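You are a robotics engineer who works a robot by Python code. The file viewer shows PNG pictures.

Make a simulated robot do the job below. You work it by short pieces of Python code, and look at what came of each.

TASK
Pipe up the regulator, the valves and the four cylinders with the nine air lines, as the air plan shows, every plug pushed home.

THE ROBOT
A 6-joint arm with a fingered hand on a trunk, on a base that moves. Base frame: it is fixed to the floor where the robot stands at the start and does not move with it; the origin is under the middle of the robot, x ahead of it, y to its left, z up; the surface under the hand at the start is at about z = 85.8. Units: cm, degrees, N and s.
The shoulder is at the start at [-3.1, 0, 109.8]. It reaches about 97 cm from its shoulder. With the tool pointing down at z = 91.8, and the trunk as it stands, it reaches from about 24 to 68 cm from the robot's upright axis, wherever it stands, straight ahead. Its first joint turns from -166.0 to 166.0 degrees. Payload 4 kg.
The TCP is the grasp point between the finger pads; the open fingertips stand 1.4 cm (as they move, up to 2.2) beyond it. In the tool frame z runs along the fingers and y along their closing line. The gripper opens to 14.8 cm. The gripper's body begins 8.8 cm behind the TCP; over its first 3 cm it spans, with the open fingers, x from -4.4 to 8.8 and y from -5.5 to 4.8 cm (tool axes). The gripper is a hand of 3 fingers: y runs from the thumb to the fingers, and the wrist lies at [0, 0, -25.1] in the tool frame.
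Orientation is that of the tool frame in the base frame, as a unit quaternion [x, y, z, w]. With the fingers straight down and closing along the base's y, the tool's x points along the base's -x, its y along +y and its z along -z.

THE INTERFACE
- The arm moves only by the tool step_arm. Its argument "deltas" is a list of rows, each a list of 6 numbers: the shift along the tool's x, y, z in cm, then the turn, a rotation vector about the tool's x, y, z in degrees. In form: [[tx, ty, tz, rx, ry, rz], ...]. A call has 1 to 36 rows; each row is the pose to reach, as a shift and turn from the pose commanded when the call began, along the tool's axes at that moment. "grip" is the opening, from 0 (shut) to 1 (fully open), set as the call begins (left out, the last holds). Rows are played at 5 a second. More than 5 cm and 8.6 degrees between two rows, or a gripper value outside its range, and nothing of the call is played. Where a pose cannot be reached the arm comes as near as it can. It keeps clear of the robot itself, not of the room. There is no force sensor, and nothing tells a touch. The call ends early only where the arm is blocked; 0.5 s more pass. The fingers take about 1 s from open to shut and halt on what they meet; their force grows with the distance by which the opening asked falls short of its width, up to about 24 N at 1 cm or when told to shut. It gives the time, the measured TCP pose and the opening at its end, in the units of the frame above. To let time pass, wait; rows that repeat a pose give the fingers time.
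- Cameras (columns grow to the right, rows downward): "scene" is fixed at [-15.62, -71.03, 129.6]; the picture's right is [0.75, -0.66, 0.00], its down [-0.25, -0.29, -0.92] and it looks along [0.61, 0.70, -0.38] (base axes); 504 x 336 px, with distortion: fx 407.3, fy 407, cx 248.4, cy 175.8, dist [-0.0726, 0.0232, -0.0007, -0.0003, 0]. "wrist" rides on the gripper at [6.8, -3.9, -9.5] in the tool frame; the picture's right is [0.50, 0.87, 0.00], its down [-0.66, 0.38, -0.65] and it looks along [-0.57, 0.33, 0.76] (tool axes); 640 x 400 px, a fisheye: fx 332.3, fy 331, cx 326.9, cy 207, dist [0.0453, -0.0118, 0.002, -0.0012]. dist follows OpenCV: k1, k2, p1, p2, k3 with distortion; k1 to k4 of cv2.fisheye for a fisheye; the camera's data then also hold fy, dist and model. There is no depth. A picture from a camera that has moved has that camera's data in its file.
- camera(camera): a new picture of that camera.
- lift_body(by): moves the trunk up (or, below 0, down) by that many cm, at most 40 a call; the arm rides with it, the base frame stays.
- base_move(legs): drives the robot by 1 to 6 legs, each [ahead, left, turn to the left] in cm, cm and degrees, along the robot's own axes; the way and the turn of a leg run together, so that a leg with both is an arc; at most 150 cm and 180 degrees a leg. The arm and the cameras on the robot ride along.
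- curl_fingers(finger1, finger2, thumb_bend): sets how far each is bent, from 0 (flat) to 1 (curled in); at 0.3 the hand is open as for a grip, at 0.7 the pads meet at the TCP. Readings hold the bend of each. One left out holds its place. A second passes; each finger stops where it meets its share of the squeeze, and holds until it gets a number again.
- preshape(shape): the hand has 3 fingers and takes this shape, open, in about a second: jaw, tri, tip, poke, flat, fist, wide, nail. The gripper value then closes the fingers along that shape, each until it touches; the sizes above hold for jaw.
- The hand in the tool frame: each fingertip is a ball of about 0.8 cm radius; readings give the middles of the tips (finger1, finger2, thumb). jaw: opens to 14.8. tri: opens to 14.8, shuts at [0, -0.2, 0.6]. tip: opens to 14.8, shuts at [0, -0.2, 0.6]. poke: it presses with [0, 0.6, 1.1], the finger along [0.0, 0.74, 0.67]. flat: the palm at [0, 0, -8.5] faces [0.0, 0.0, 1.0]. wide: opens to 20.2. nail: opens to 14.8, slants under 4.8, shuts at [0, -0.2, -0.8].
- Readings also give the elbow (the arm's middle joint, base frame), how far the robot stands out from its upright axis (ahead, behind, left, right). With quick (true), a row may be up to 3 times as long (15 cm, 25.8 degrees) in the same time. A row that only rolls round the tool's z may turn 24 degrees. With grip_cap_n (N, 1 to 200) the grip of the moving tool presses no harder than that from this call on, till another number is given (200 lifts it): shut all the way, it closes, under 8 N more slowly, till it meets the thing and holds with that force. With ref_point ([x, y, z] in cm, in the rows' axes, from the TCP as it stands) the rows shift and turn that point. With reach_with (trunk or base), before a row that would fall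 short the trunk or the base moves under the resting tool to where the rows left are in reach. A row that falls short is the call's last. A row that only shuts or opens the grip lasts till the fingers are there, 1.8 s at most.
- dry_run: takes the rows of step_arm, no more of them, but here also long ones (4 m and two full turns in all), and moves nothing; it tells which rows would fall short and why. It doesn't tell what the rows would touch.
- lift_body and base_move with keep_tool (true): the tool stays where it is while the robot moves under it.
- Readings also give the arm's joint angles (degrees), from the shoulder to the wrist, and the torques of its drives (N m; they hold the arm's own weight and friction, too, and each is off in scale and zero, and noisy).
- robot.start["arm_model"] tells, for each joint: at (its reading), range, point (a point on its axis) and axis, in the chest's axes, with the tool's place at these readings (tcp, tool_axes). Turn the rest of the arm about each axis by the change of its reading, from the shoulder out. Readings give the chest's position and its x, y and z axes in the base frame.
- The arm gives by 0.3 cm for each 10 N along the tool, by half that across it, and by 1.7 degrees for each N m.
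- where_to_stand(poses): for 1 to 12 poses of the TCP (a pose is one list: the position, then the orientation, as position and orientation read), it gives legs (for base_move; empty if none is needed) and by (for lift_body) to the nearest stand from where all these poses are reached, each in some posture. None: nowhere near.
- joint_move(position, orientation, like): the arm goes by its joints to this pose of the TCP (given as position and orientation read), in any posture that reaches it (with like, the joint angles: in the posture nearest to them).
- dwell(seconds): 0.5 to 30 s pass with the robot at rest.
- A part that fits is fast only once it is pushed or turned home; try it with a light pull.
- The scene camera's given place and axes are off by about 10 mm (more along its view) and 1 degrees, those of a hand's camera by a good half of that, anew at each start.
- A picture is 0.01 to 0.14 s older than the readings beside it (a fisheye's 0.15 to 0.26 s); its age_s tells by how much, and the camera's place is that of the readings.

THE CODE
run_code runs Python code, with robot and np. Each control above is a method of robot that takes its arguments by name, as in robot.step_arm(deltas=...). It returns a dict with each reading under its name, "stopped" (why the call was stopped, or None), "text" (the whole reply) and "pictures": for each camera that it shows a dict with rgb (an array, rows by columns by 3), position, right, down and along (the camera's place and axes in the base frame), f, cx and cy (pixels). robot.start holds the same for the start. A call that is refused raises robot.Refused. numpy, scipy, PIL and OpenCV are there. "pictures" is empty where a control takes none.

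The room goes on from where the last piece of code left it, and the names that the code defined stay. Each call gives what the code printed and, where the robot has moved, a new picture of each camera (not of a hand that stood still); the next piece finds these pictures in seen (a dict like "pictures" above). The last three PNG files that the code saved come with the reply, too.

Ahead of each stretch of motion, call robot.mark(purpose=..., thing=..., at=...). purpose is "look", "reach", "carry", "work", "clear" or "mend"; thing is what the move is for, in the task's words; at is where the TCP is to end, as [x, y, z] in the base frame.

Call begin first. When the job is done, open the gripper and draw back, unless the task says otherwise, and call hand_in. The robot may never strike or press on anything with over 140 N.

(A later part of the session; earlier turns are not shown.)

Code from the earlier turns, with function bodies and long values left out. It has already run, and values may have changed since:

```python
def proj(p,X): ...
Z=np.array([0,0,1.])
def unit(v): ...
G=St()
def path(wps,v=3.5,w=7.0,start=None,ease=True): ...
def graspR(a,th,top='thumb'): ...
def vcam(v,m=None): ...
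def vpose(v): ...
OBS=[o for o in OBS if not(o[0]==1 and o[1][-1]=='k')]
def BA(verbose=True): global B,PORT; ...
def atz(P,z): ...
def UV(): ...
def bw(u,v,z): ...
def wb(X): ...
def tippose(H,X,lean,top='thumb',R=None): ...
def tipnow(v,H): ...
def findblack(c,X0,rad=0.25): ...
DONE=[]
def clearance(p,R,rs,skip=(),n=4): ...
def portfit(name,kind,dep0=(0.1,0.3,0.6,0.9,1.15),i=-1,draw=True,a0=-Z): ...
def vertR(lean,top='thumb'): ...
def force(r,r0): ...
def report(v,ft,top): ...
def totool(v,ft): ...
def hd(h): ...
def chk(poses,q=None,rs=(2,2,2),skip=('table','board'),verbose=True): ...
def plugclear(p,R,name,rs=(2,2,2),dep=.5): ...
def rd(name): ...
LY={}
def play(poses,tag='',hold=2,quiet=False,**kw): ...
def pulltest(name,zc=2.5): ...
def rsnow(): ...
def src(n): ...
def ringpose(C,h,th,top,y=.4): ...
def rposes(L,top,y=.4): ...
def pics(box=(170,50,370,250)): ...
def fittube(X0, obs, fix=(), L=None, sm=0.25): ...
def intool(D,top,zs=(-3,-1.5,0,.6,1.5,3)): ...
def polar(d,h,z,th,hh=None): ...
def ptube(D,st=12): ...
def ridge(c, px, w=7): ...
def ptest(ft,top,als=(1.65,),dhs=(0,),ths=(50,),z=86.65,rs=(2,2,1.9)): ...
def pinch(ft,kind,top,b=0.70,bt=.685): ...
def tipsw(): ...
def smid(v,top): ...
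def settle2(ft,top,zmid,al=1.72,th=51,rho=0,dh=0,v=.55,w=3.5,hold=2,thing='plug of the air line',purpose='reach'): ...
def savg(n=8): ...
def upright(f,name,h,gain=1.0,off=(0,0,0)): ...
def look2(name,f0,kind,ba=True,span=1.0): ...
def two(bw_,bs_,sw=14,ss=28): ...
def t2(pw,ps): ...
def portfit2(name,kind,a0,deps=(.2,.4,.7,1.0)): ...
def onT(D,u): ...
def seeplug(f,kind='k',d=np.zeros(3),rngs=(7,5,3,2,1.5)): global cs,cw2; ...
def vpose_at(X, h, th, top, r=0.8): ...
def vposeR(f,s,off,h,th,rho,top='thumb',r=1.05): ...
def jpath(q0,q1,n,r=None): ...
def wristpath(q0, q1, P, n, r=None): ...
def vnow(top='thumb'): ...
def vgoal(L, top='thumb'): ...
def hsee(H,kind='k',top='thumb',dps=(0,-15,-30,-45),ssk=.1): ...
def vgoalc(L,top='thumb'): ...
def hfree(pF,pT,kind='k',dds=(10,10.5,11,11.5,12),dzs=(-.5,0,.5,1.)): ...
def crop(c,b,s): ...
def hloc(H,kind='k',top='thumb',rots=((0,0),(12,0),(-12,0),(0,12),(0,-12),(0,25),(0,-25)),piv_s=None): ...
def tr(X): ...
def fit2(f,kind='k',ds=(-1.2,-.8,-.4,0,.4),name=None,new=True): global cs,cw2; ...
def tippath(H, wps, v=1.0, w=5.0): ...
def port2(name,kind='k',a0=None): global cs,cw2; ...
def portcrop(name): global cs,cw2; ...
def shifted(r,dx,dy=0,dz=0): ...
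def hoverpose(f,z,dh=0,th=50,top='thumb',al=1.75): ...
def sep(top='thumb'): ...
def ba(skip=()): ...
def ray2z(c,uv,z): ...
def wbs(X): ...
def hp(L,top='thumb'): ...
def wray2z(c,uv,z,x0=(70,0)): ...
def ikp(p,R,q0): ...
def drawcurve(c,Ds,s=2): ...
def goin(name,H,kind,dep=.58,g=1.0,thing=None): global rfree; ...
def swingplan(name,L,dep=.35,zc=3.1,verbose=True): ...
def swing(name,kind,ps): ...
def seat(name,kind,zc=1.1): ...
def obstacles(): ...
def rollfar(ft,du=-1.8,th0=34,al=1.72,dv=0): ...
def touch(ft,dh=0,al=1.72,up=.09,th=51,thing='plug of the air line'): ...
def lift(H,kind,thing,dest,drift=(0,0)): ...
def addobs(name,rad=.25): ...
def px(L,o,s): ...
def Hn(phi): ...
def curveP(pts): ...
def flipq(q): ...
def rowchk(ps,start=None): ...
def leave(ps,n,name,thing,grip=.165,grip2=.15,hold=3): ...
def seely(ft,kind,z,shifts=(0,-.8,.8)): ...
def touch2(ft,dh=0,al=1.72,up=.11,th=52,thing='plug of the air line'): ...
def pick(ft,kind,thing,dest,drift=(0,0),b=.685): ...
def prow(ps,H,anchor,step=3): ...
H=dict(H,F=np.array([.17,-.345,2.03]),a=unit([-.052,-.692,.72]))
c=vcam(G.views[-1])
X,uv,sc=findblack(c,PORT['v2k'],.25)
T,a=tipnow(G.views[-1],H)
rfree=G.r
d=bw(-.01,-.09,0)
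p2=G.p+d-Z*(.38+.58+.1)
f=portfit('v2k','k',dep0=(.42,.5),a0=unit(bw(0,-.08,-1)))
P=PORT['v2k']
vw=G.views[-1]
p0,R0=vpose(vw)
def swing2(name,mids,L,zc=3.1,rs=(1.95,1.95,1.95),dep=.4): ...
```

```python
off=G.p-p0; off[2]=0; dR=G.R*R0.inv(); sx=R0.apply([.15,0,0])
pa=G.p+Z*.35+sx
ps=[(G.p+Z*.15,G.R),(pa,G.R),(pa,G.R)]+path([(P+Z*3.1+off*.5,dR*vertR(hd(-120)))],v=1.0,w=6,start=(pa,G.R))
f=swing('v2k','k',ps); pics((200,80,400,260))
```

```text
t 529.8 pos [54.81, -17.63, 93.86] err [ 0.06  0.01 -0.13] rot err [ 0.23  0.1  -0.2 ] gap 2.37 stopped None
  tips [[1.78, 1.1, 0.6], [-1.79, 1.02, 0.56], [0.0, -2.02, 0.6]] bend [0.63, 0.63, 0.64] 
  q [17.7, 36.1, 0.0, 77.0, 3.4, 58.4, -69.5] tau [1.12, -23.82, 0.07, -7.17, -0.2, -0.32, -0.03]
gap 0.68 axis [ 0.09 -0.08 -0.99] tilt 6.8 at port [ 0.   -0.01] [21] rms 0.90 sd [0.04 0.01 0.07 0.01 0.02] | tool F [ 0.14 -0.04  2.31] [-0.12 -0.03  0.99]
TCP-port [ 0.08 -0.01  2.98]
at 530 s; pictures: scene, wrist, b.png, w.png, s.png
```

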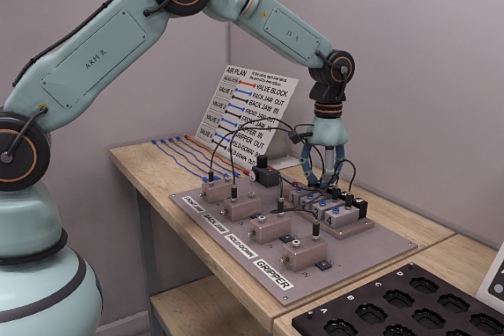

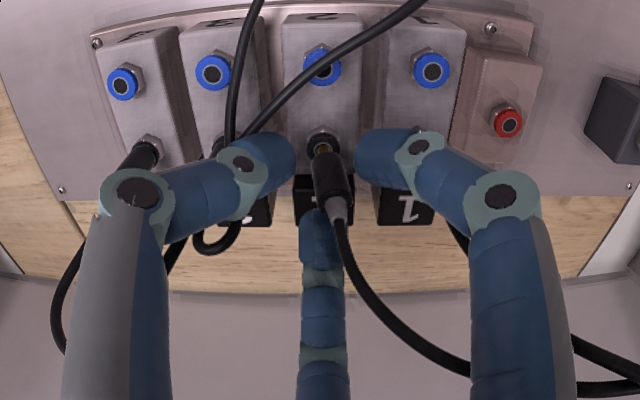

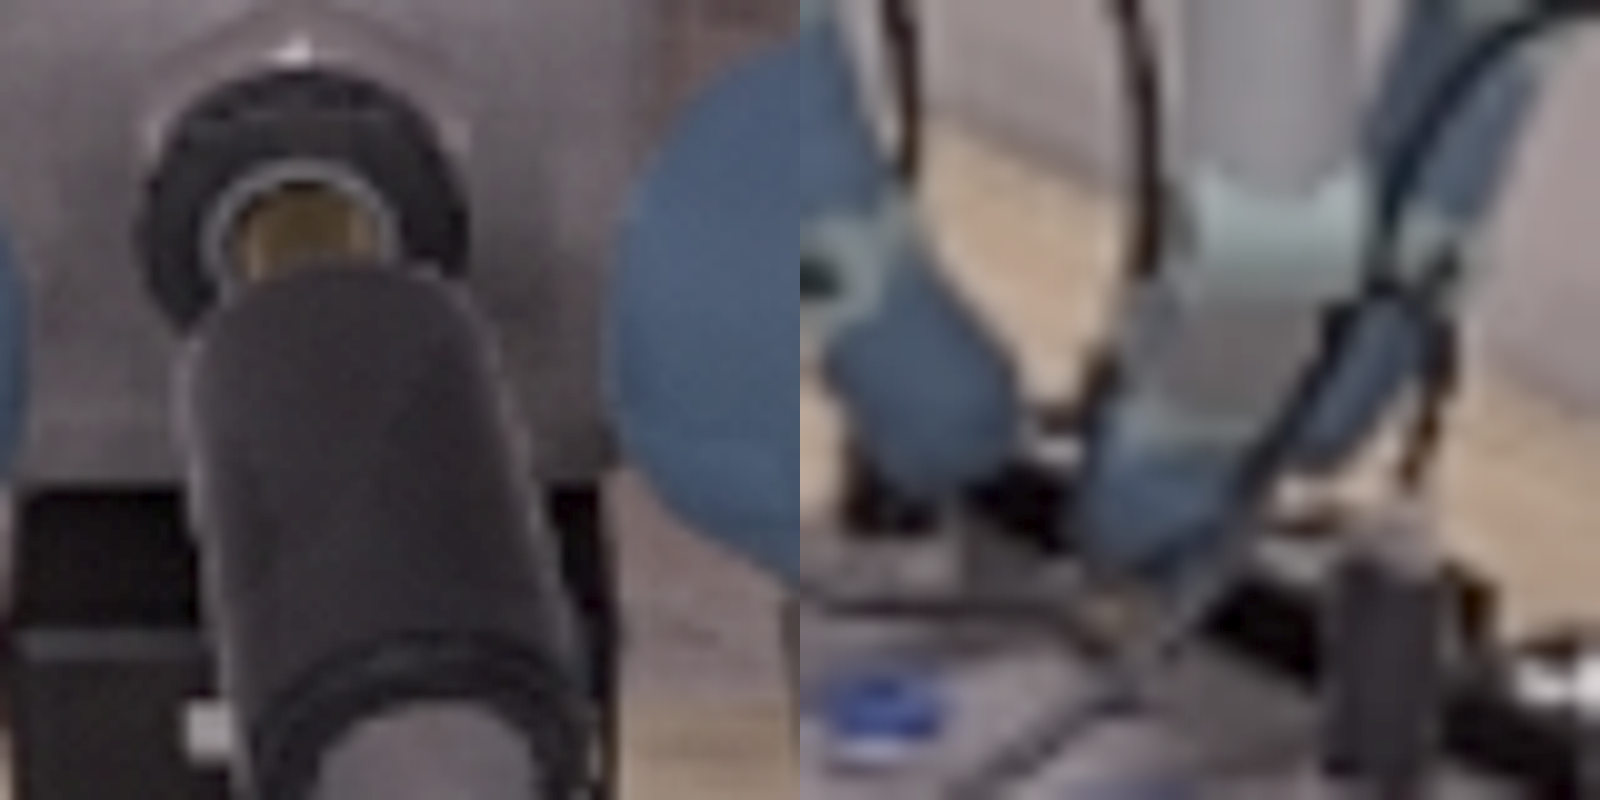

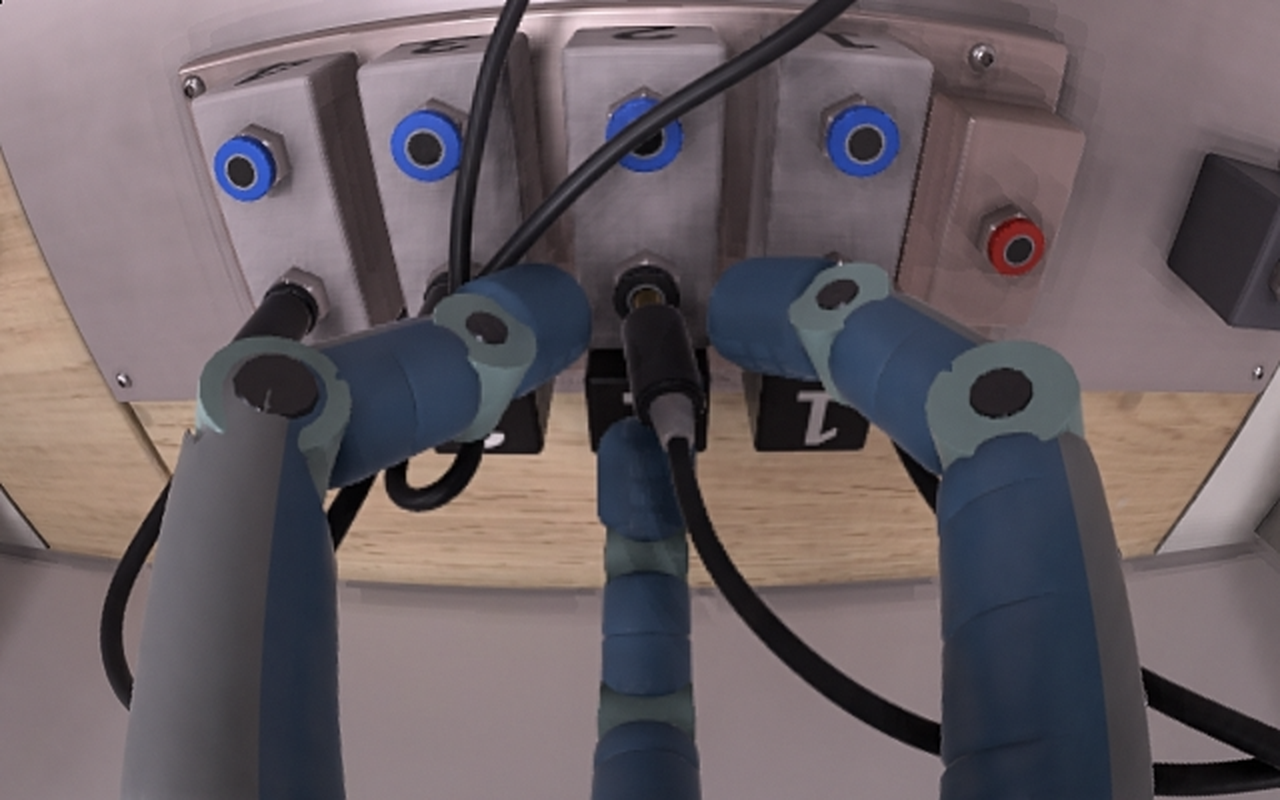

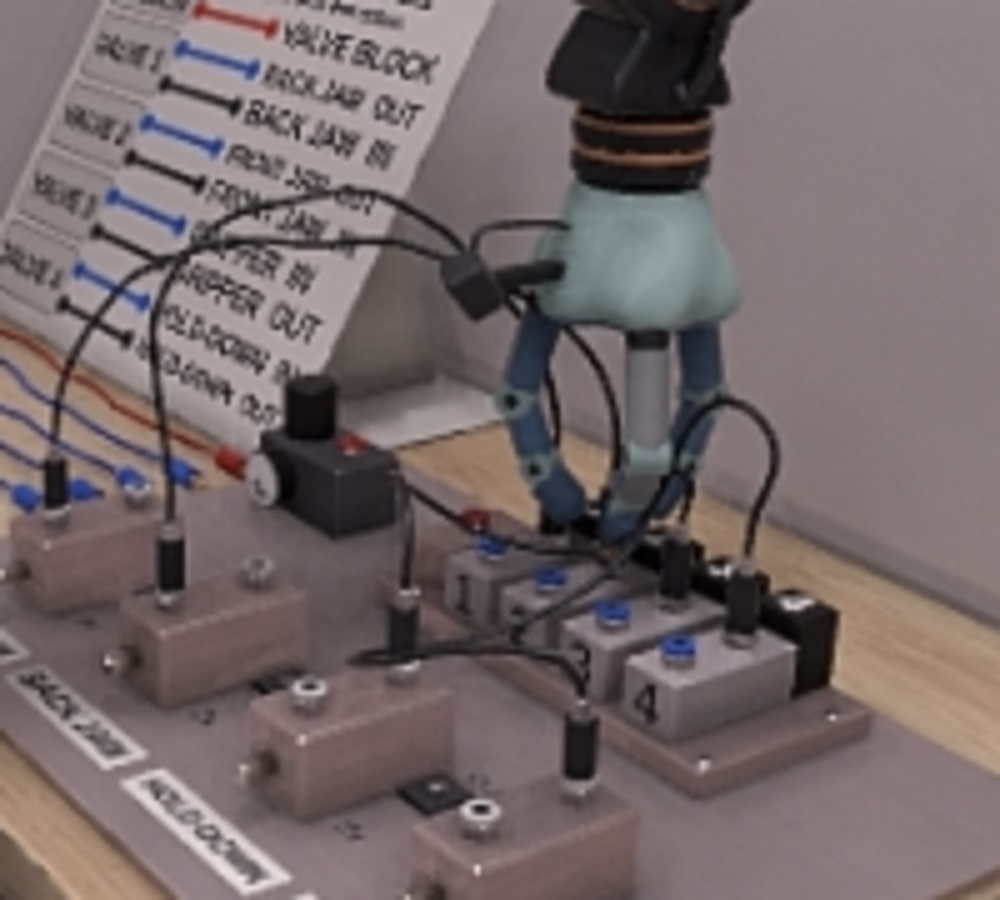

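```python
seat('v2k','k',1.15)
```

```text
t 533.0 pos [54.61, -17.69, 93.32] err [-0.06 -0.07  1.28] rot err [-0.   -0.55 -0.2 ] gap 0.59 stopped None
  tips [[0.98, 0.56, 0.59], [-1.2, 0.45, 0.52], [0.01, -0.81, 0.49]] bend [0.69, 0.68, 0.69] 
  q [17.7, 36.5, 0.0, 77.4, 3.4, 57.0, -69.5] tau [-1.63, -5.47, 0.04, 0.87, 0.57, -0.9, 0.03]
  cmd 1.15 TCP over port 2.43 force [-3.44 -3.1  30.5 ]
  cmd 3.05 TCP over port 2.80 force [ 1.8  -1.28 -7.59]
at 534 s; pictures: scene, wrist, a.png, b.png
```

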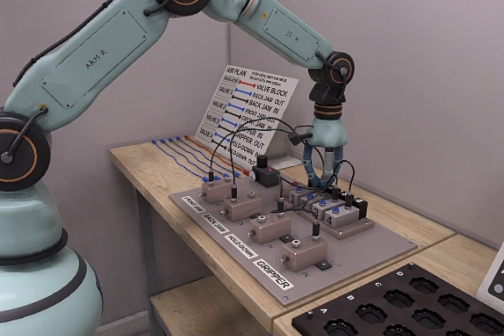

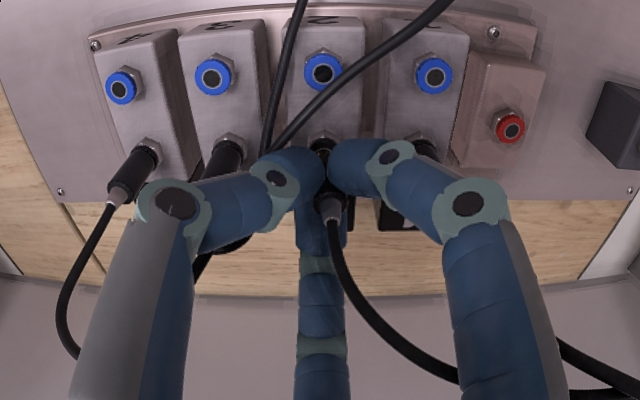

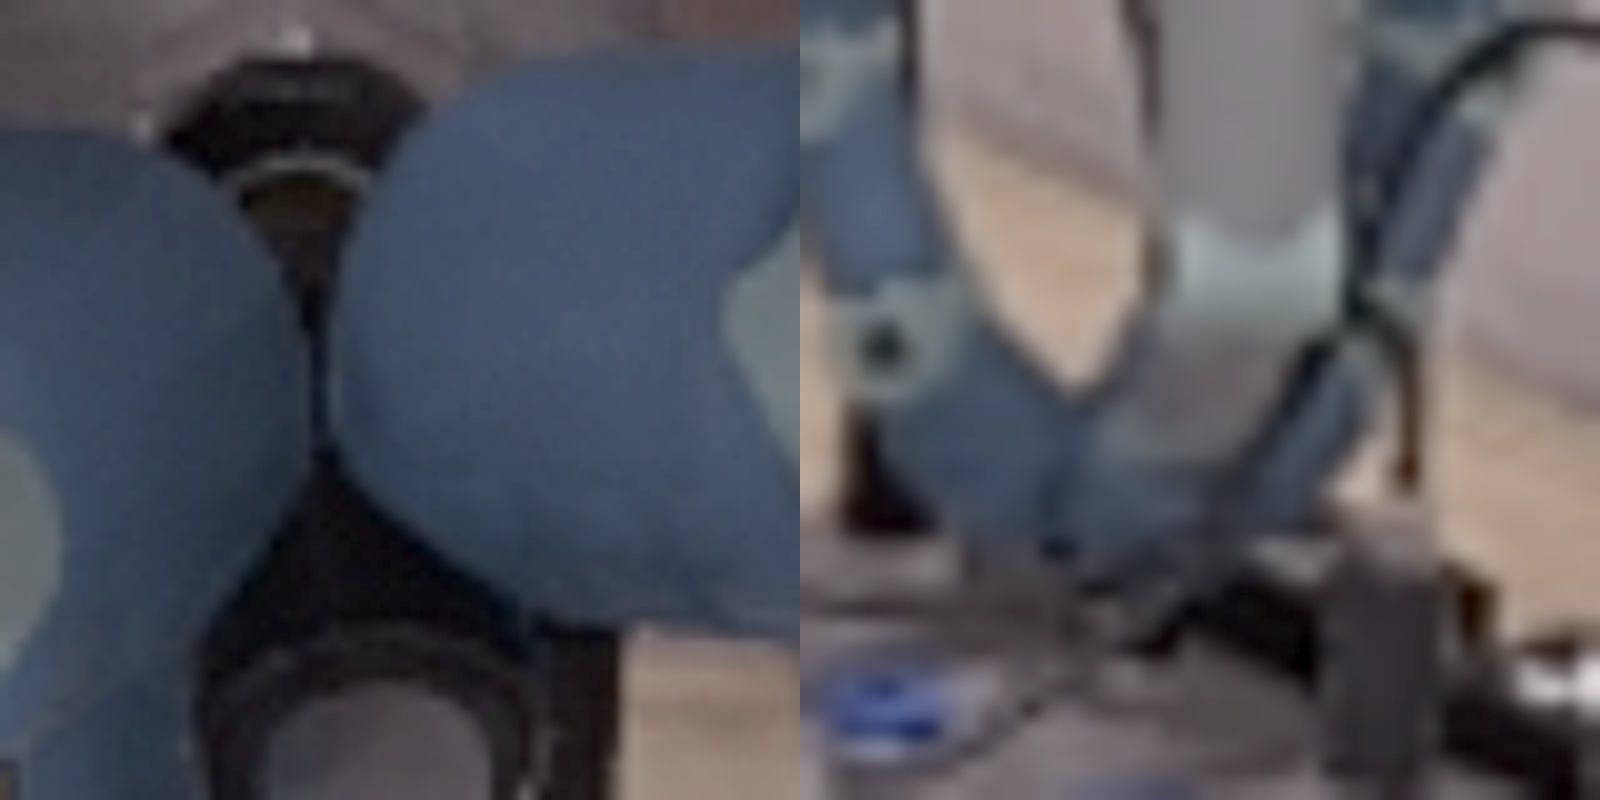

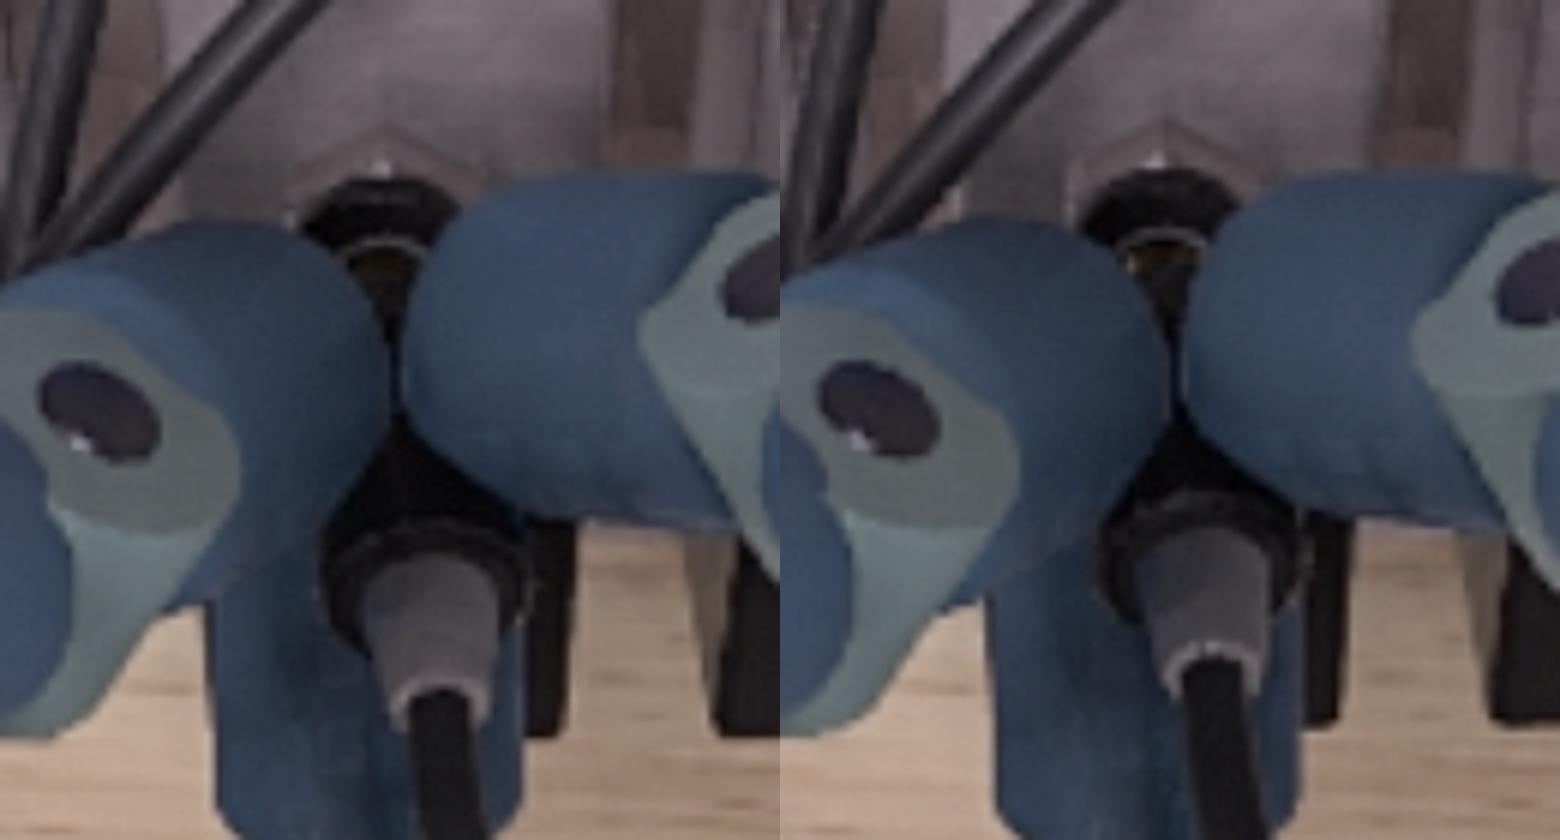

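```python
def chuckc(v):
    t=v['tips'][:,:2]; A_=2*(t[1:]-t[0]); b=(t[1:]**2).sum(1)-(t[0]**2).sum(); return np.linalg.solve(A_,b)
ba(['v2k']); vw=G.views[-1]; p,R=vpose(vw); cc=chuckc(vw); e=p+R.apply([cc[0],cc[1],.55])-PORT['v2k']; print('chuck centre',cc,'off port',wb(e))
for i in [j for j,v in enumerate(G.views) if v['tag'] in('push','pull')][-8:]:
    v=G.views[i]; p_,R_=vpose(v); c_=chuckc(v); nm=min(PORT,key=lambda k:np.linalg.norm((PORT[k]-p_)[:2])); print(i,v['tag'],nm,np.round(c_,2),wb(p_+R_.apply([c_[0],c_[1],.55])-PORT[nm]))
d=-e; d[2]=0; print(wb(d),'cmd-act',wb(G.p-p))
```

```text
chuck centre [-0.1  0.3] off port [0.2  0.16 2.18]
205 push v4k [0.02 0.09] [-0.02  0.08  1.13]
206 pull v4k [0.02 0.09] [-0.    0.04  1.36]
218 push HDout [-0.07  0.26] [ 0.11 -0.03  1.36]
219 pull HDout [-0.01  0.16] [ 0.07 -0.01  1.53]
236 push FJin [-0.07  0.25] [0.19 0.06 1.3 ]
237 pull FJin [-0.1   0.29] [0.18 0.04 1.51]
261 push v2k [-0.1  0.3] [0.22 0.16 1.9 ]
262 pull v2k [-0.1  0.3] [0.2  0.16 2.18]
[-0.2  -0.16  0.  ] cmd-act [-0.03  0.08  0.32]
at 534 s; pictures: none, as the robot has not moved
```

```python
P=PORT['v2k']; pa=atz(G.p+bw(-.22,-.28,0),P[2]+2.65); pz=atz(pa,P[2]+1.15)
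robot.mark(purpose='work',thing='push the plug home in valve 2 black port',at=pz.tolist())
play([(pa,G.R)]*2+path([(pz,G.R)],v=.3,ease=False,start=(pa,G.R)),tag='push',hold=2); rd('v2k'); portcrop('v2k')
ba(['v2k']); vw=G.views[-1]; p,R=vpose(vw); cc=chuckc(vw); print(wb(p+R.apply([cc[0],cc[1],.55])-P))
```

```text
t 536.2 pos [54.6, -17.81, 92.95] err [0.19 0.05 0.9 ] rot err [ 0.11 -0.59 -0.09] gap 0.53 stopped None
  tips [[0.98, 0.56, 0.59], [-1.05, 0.6, 0.64], [0.01, -0.81, 0.49]] bend [0.69, 0.68, 0.69] 
  q [18.0, 36.5, 0.0, 78.4, 3.7, 56.2, -70.0] tau [1.53, -13.1, -0.08, -0.88, -0.52, 0.23, 0.04]
  cmd 1.15 TCP over port 2.05 force [ 2.28  1.07 17.22]
[0.03 0.01 1.38]
at 536 s; pictures: scene, wrist, b.png
```

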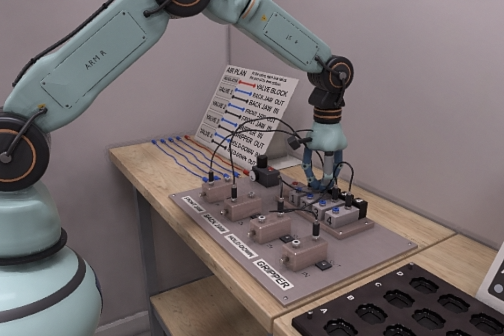

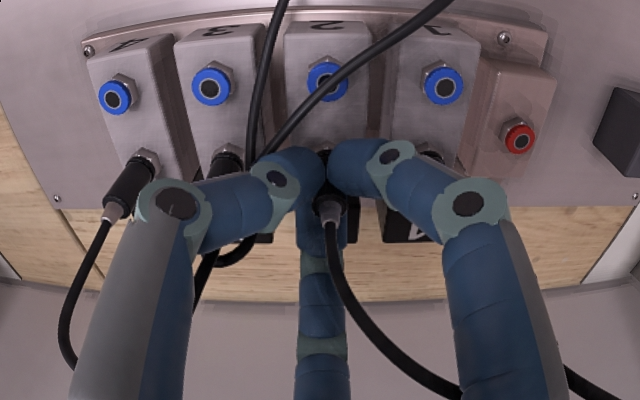

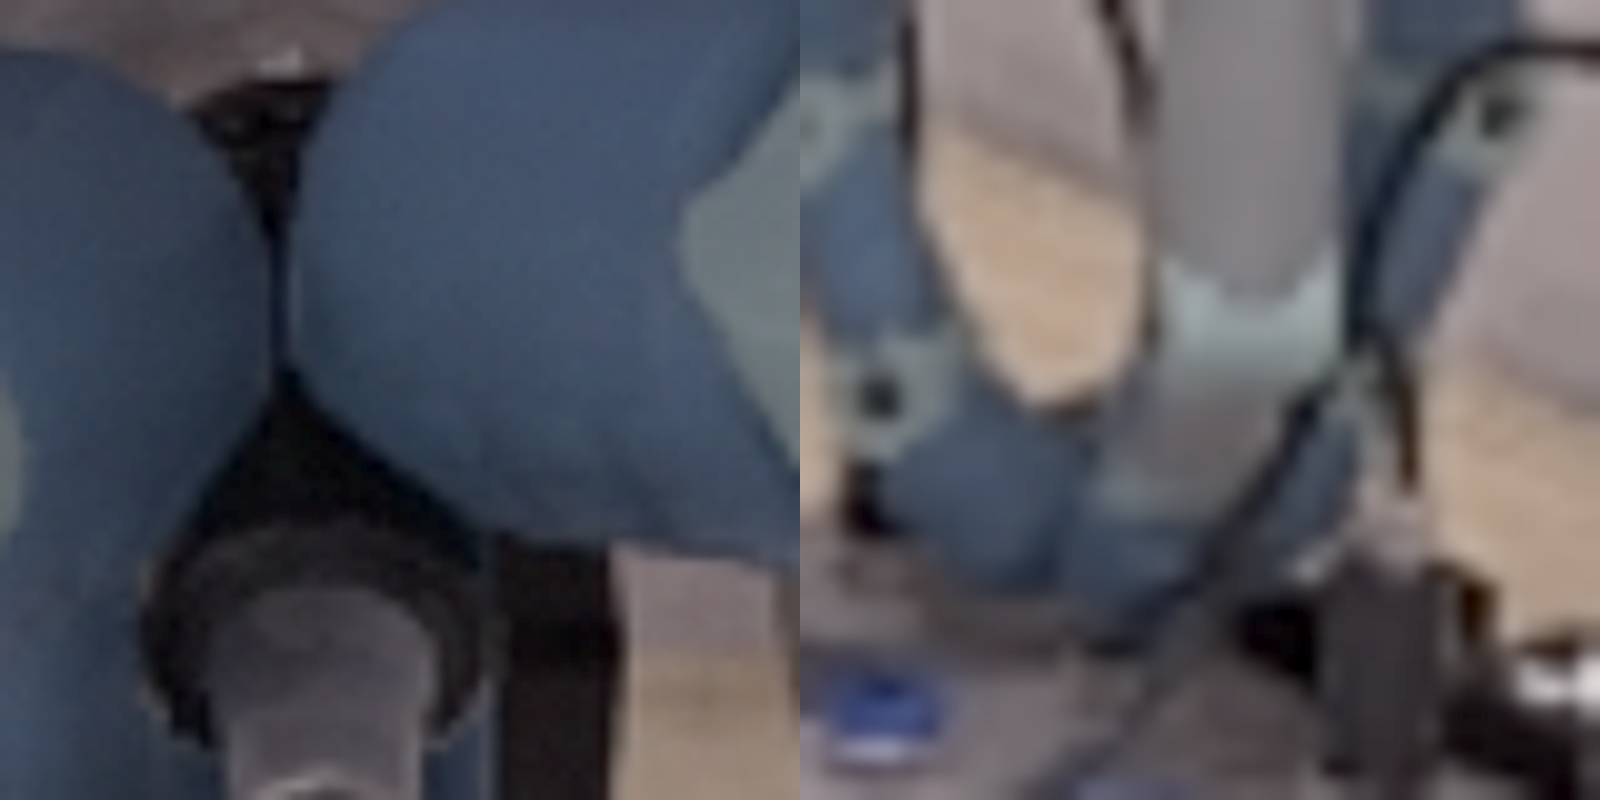

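```python
play(path([(atz(G.p,P[2]+.8),G.R)],v=.25,ease=False),tag='push',hold=2,quiet=True); rd('v2k'); ba(['v2k']); print(wb(vpose(G.views[-1])[0]-P))
pulltest('v2k',2.6); ba(['v2k']); print(wb(vpose(G.views[-1])[0]-P))
```

```text
cmd 0.80 TCP over port 2.00 force [ 2.08  0.68 23.37]
[-0.15 -0.21  1.87]
  cmd 2.60 TCP over port 2.12 force [ 4.87  1.47 -8.08]
[-0.18 -0.17  2.08]
at 538 s; pictures: scene, wrist, b.png
```

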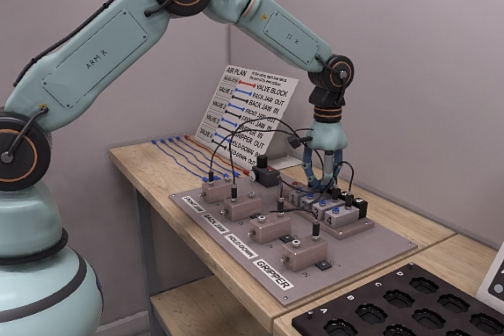

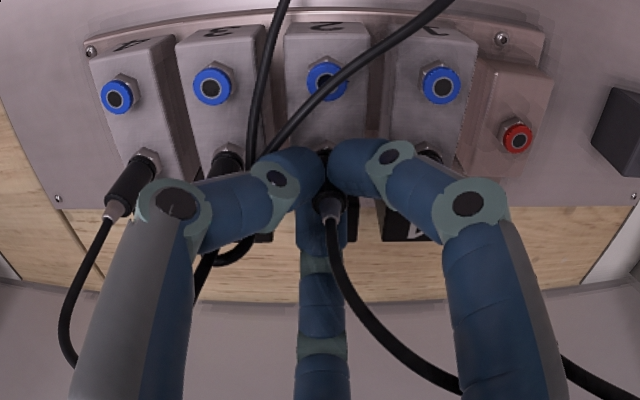

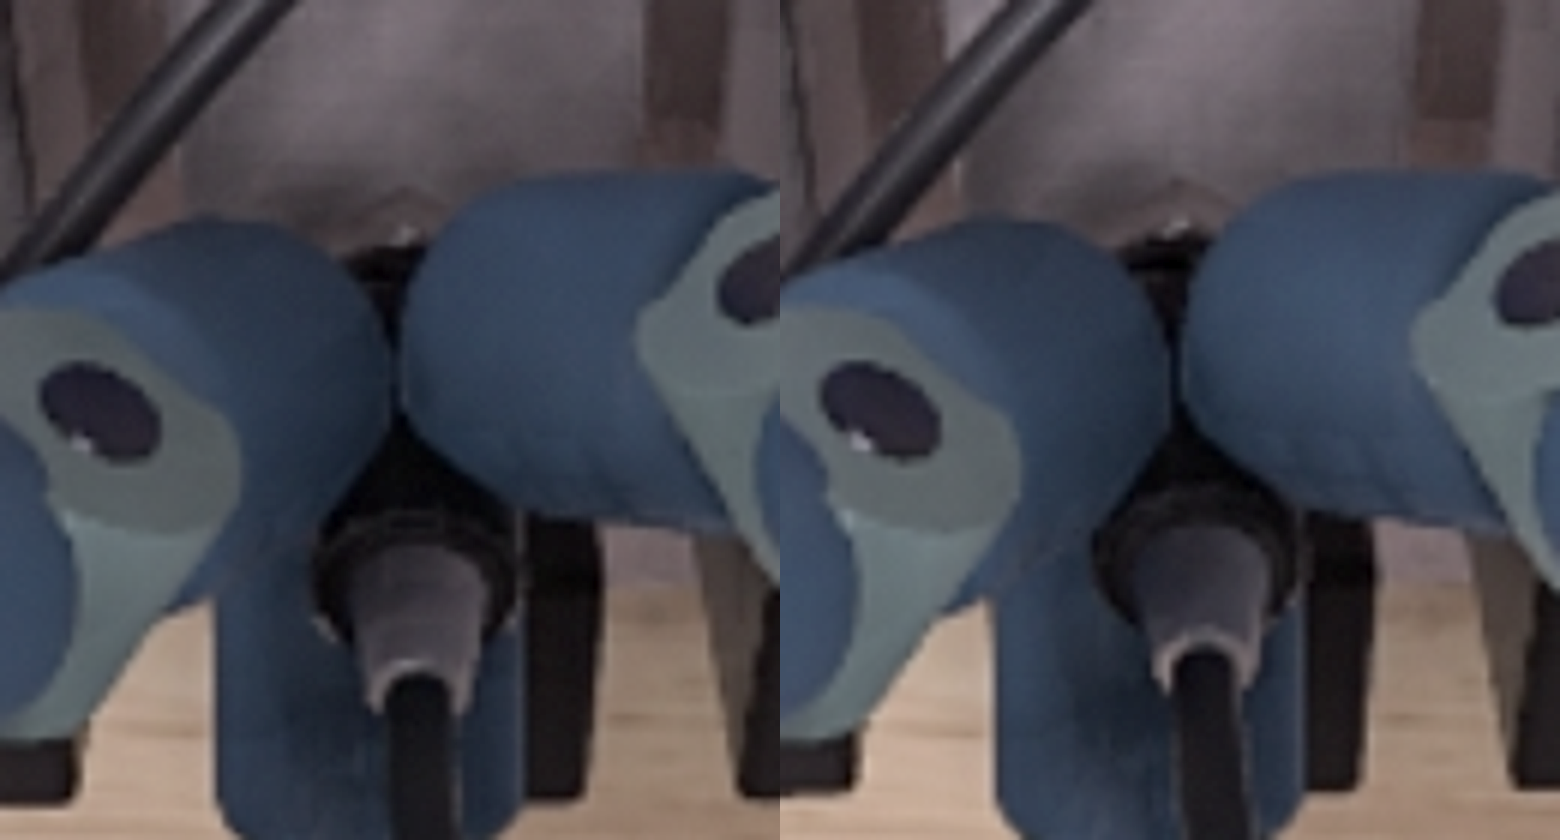

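```python
DONE.append('v2k'); D0=list(DONE)
def scan(name,extra,Ls=range(-180,180,15),phis=(38,48),rs=(1.42,1.42,1.92)):
    DONE[:]=D0+list(extra); print('==',name,'with',extra)
    try:
        for L in Ls:
            o=[]
            for phi in phis:
                p,R=tippose(Hn(phi),PORT[name]-Z*.55,hd(L)); o.append(clearance(p,R,rs,skip=('c_'+name,),n=1)[0])
            Rv=vertR(hd(L)); pc=PORT[name]-Rv.apply([-.06,.24,0])
            ch=min(clearance(pc+Z*1.85,Rv,[1.1]*3,skip=('c_'+name,),n=1)[0],clearance(PORT[name]+Z*3.1,Rv,[2.05]*3,skip=('c_'+name,),n=1)[0])
            print('%4d'%L,' '.join('%5.2f %s/%s'%c for c in o),'| chuck %5.2f %s/%s'%ch)
    finally: DONE[:]=D0
scan('v2b',['v1b']); scan('v2b',['v3b'],Ls=(120,135,150,165,180,-165,-150))
scan('v4b',['v1b','v2b','v3b'],Ls=range(-180,-45,15))
```

```text
== v2b with ['v1b']
-180  0.62 f1.1/P_v1b  0.68 f1.1/P_v1b | chuck  0.22 f1.1/P_v1b
-165  0.99 f1.1/P_v1b  0.64 th.0/P_HDout | chuck -0.35 f1.1/P_v1b
-150  1.23 th.2/V2  0.87 th.2/V2 | chuck -0.45 f1.1/P_v1b
-135  1.19 th.2/V2  0.80 th.2/V3 | chuck -0.45 f2.1/P_v2k
-120  0.65 th.2/c_v3b  0.33 th.2/c_v3b | chuck -0.85 f2.1/P_v2k
-105  0.14 th.2/c_v3b -0.45 th.1/c_v3b | chuck -0.69 f2.1/P_v2k
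 -90  0.06 f2.1/P_v2k -0.62 th.1/c_v3b | chuck -0.12 f2.1/P_v2k
 -75 -0.02 th.0/P_v4k -0.45 th.0/P_v4k | chuck  0.57 f2.1/P_v1k
 -60 -0.78 th.1/P_v3k -0.80 th.1/P_v3k | chuck  0.61 th.1/P_v3k
 -45 -1.15 th.1/P_v3k -0.98 th.1/P_v3k | chuck -0.05 f2.2/P_v1b
 -30  0.09 th.2/P_v2k -0.13 th.1/sol3 | chuck -0.35 f2.1/P_v1b
 -15 -0.67 th.2/P_v2k -1.74 wrist/wall | chuck -0.59 th.1/P_v2k
   0 -1.41 th.2/P_v2k -2.23 wrist/wall | chuck -1.03 th.1/P_v2k
  15 -0.56 th.2/P_v2k -1.37 wrist/wall | chuck -0.67 th.1/P_v2k
  30 -0.07 th.1/P_v1k -0.10 th.1/sol1 | chuck -0.00 th.2/P_v2k
  45 -1.27 th.1/P_v1k -1.16 th.1/P_v1k | chuck  0.44 th.1/P_v1k
  60 -0.63 th.1/P_v1k -0.62 th.1/P_v1k | chuck  0.41 th.1/P_v1b
  75 -0.57 th.2/P_v1b -0.66 th.2/P_v1b | chuck -0.33 th.1/P_v1b
  90 -1.41 th.2/P_v1b -1.48 th.1/P_v1b | chuck -0.73 th.1/P_v1b
 105 -0.45 th.2/P_v1b -0.49 th.2/P_v1b | chuck -0.74 f1.1/P_v2k
 120  0.46 th.2/P_v1b  0.47 th.2/P_v1b | chuck -0.87 f1.1/P_v2k
 135  1.12 f1.1/P_v1b  0.81 th.2/V2 | chuck -0.44 f1.1/P_v2k
 150  0.68 f1.1/P_v1b  0.51 f1.1/P_v1b | chuck  0.27 f1.1/P_v2k
 165  0.55 f1.1/P_v1b  0.48 f1.1/P_v1b | chuck  0.57 f1.1/P_v1k
== v2b with ['v3b']
 120  0.75 th.2/c_v1b  0.48 th.2/c_v1b | chuck -0.87 f1.1/P_v2k
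 135  1.19 th.2/V2  0.81 th.2/V2 | chuck -0.44 f1.1/P_v2k
 150  1.24 th.2/V2  0.88 th.2/V2 | chuck -0.35 f2.1/P_v3b
 165  0.85 f2.1/P_v3b  0.91 th.2/V2 | chuck -0.24 f2.1/P_v3b
 180  0.46 f2.1/P_v3b  0.46 f2.1/P_v3b | chuck  0.31 f2.1/P_v3b
-165  0.41 f2.1/P_v3b  0.30 f2.1/P_v3b | chuck  0.57 f2.1/P_v3k
-150  0.60 f2.1/P_v3b  0.39 f2.1/P_v3b | chuck  0.22 f2.1/P_v2k
== v4b with ['v1b', 'v2b', 'v3b']
-180  0.62 f1.1/P_v3b  0.68 f1.1/P_v3b | chuck  0.22 f1.1/P_v3b
-165  0.99 f1.1/P_v3b  0.91 th.2/V4 | chuck -0.35 f1.1/P_v3b
-150  1.23 th.2/V4  0.87 th.2/V4 | chuck -0.45 f1.1/P_v3b
-135  1.19 th.2/V4  0.81 th.2/V4 | chuck -0.45 f2.1/P_v4k
-120  1.00 f2.2/P_v4k  0.88 th.2/V4 | chuck -0.85 f2.1/P_v4k
-105  0.44 f2.2/P_v4k  0.55 f2.2/P_v4k | chuck -0.69 f2.1/P_v4k
 -90  0.06 f2.1/P_v4k  0.07 f2.1/P_v4k | chuck -0.12 f2.1/P_v4k
 -75  0.01 f2.1/P_v4k -0.08 f2.1/P_v4k | chuck  0.57 f2.1/P_v3k
 -60  0.19 f2.2/P_v4k -0.00 f2.1/P_v4k | chuck  0.63 f2.1/P_v3b
at 538 s; pictures: none, as the robot has not moved
```

```python
def pushhome(name,kind,zc=1.1):
    global rfree
    rfree=G.r; p,R=vpose(G.views[-1]); d=PORT[name]-R.apply([-.06,.22,0])-p; d[2]=0
    pa=G.p+d*1.15-Z*.05; pz=atz(pa,PORT[name][2]+zc)
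    robot.mark(purpose='work',thing='push the plug home in '+name,at=pz.tolist())
    r=play([(G.p,G.R),((G.p+pa)/2,G.R)]+[(pa,G.R)]*3+path([(pz,G.R)],v=.35,ease=False,start=(pa,G.R)),tag='push',grip=0,hold=2); rd(name)
p1=atz(G.p+bw(.15,.15,0),G.r['position'][2]+.1); R1=G.R
wps=[(p1+bw(0,0,3.2),R1),(p1+bw(-.3,-.8,9),R1),(p1+bw(-1,0,17),R1),(p1+bw(-4,6,21),graspR(hd(-110),8))]
ps=[(p1,R1)]*2+path(wps,v=2.8,w=8,start=(p1,R1)); chk(ps[2:],skip=('table','c_v2k','P_v2k'),rs=(1.95,)*3)
robot.mark(purpose='clear',thing='air line at valve 2 black port',at=ps[-1][0].tolist())
play(ps,tag='rise',grip=.16,hold=2); pics((190,80,390,260))
```

```text
rows 11 end q [  9.  21.   0.  68.  -6.  84. -69.] min margin [145.  83.  99.  64. 158.  31. 102.] min q6 59 max step 3 err 0.02 clear ((0.94, 'th.2', 'P_v3k'), 0)
t 541.6 pos [51.59, -11.03, 114.25] err [-0.04  0.13  0.13] rot err [-0.    0.25 -0.21] gap 2.51 stopped None
  tips [[1.75, 1.02, 0.53], [-1.69, 0.95, 0.59], [-0.02, -2.02, 0.6]] bend [0.64, 0.64, 0.63] 
  q [8.9, 21.9, 0.0, 67.5, -6.1, 85.0, -68.5] tau [-0.14, -20.28, -0.01, -7.47, -0.12, -0.01, 0.09]
at 542 s; pictures: scene, wrist, w.png, s.png
```

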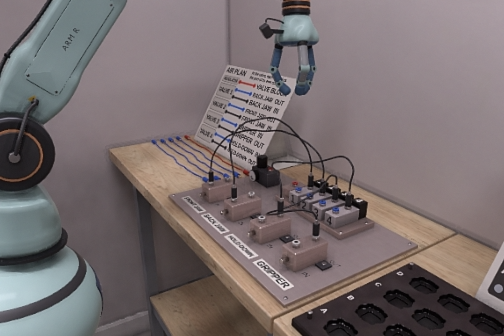

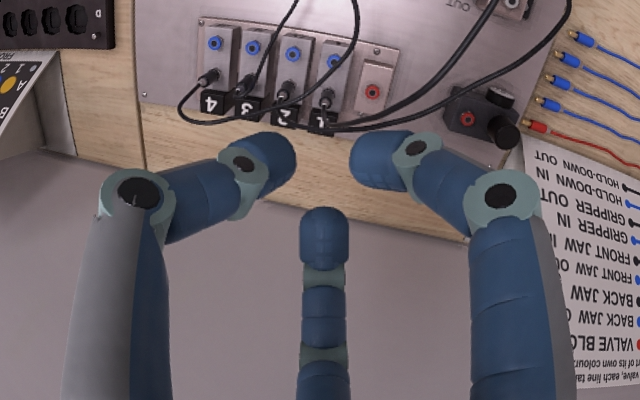

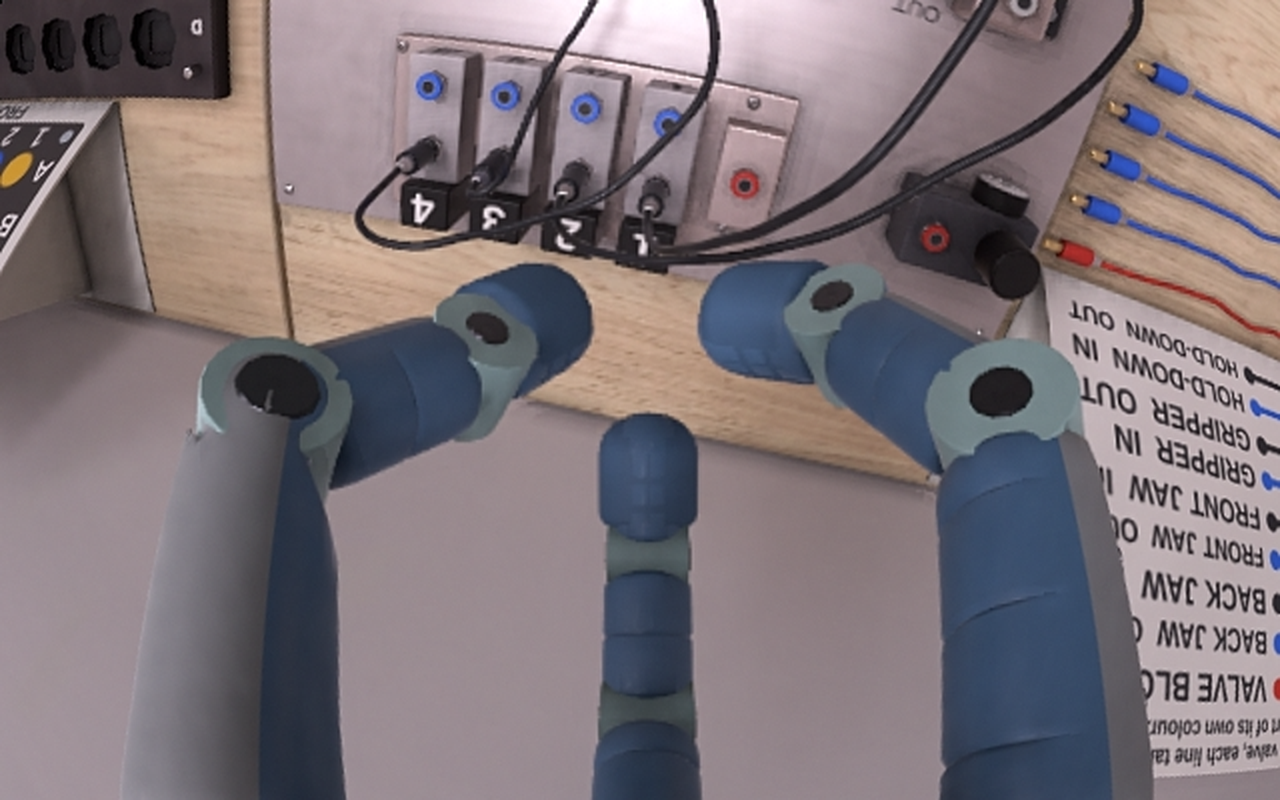

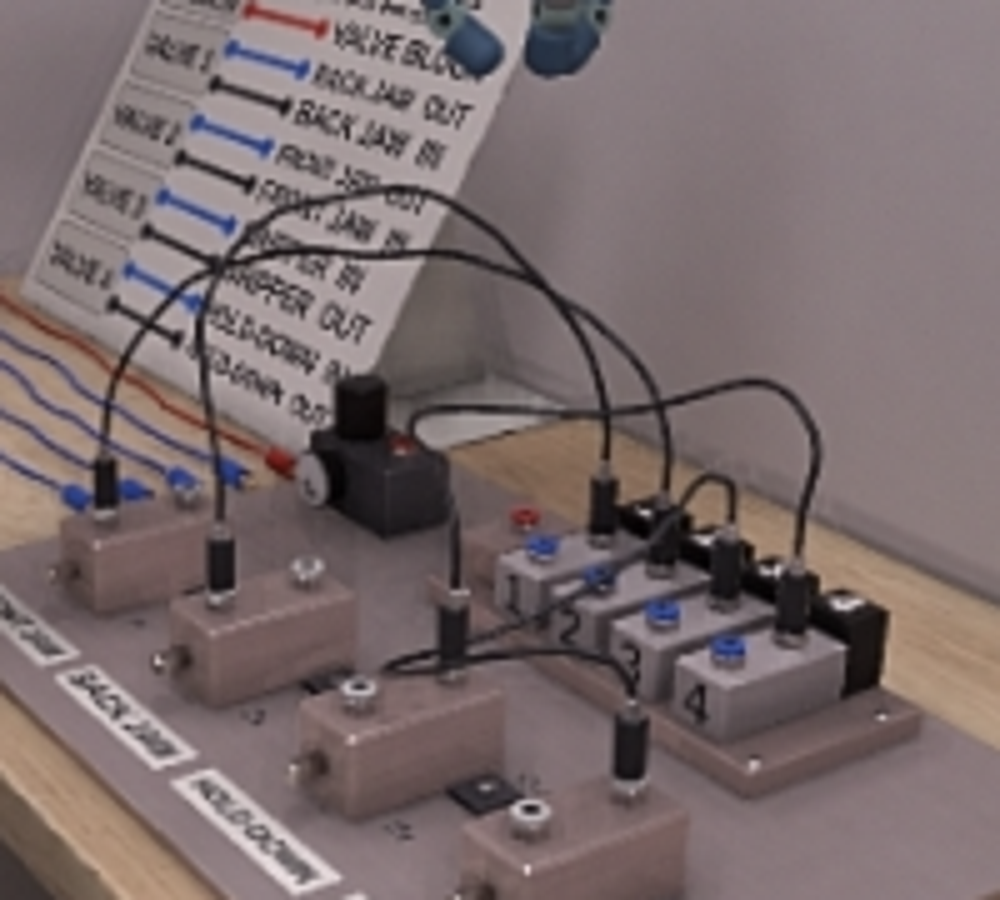

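```python
import types
names=[k for k,v in list(globals().items()) if isinstance(v,types.FunctionType) and v.__module__ in (None,'__main__',globals().get('__name__'))]
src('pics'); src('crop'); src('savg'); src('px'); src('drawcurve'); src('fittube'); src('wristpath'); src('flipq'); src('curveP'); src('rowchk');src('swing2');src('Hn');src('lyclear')
print({k:(wb(v['F']).round(2)) for k,v in LY.items()})
pics()
```

```text
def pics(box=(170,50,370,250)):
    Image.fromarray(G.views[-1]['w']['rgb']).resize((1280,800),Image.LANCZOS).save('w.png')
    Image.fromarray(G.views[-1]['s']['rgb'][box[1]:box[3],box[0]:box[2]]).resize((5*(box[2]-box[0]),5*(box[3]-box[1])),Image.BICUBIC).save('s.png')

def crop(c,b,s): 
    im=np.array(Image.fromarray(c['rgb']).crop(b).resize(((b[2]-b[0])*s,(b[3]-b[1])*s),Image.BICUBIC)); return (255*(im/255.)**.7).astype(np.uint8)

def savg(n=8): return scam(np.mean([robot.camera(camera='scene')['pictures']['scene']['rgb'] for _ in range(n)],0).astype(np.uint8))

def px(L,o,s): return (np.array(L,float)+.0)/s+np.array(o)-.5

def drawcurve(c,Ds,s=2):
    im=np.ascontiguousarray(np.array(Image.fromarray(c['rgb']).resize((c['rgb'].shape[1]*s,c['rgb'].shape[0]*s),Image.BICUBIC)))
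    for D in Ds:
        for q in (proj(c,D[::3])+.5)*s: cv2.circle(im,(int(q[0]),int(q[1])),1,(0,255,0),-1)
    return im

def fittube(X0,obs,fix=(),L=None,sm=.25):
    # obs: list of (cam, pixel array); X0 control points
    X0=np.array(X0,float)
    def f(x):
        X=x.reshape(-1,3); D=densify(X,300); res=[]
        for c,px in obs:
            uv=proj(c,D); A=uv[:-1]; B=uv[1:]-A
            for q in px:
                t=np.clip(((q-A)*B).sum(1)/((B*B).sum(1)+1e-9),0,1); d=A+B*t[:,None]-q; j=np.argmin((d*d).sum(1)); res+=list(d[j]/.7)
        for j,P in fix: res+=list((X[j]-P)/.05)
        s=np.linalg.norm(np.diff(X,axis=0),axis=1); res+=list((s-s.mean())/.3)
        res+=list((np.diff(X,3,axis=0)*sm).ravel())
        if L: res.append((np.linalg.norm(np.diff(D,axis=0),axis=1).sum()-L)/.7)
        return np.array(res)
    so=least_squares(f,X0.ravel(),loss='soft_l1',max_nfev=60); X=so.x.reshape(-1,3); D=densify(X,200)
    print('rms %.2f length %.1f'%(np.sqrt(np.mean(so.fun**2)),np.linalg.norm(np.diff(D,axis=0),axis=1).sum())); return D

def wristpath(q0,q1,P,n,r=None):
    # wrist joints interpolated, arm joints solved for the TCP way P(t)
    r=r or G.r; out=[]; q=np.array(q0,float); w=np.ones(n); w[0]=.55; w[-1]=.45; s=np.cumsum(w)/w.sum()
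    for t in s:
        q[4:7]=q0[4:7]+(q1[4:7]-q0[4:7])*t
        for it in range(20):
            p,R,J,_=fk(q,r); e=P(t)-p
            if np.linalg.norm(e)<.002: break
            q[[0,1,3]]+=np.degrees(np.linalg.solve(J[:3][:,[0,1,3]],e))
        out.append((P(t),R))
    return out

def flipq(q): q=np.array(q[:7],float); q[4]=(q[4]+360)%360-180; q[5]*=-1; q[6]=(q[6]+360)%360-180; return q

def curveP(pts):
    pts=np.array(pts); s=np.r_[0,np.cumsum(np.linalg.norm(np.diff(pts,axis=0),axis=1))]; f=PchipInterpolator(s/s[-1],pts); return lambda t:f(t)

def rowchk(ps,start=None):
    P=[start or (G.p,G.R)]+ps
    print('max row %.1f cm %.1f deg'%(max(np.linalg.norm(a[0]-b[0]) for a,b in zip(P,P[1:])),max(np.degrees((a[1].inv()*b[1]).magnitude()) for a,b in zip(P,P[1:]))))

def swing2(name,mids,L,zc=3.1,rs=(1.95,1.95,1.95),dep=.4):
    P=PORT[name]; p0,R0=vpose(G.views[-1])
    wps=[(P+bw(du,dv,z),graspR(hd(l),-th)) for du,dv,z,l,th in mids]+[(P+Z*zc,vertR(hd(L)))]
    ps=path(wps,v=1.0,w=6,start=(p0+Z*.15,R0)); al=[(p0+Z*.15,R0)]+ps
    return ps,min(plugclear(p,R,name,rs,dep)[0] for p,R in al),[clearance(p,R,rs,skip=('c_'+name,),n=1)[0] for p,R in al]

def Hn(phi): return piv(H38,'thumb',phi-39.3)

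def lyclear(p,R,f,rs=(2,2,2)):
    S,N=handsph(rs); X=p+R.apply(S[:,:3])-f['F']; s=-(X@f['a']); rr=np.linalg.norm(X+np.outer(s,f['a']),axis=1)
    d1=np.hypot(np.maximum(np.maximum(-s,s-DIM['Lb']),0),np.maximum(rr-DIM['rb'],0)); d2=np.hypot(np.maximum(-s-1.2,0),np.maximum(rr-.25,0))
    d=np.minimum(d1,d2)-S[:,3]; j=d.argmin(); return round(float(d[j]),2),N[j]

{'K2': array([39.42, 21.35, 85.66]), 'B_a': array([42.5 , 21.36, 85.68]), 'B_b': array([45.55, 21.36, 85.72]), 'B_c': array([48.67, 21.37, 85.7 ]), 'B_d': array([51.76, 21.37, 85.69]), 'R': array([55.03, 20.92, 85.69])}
at 542 s; pictures: w.png, s.png
```

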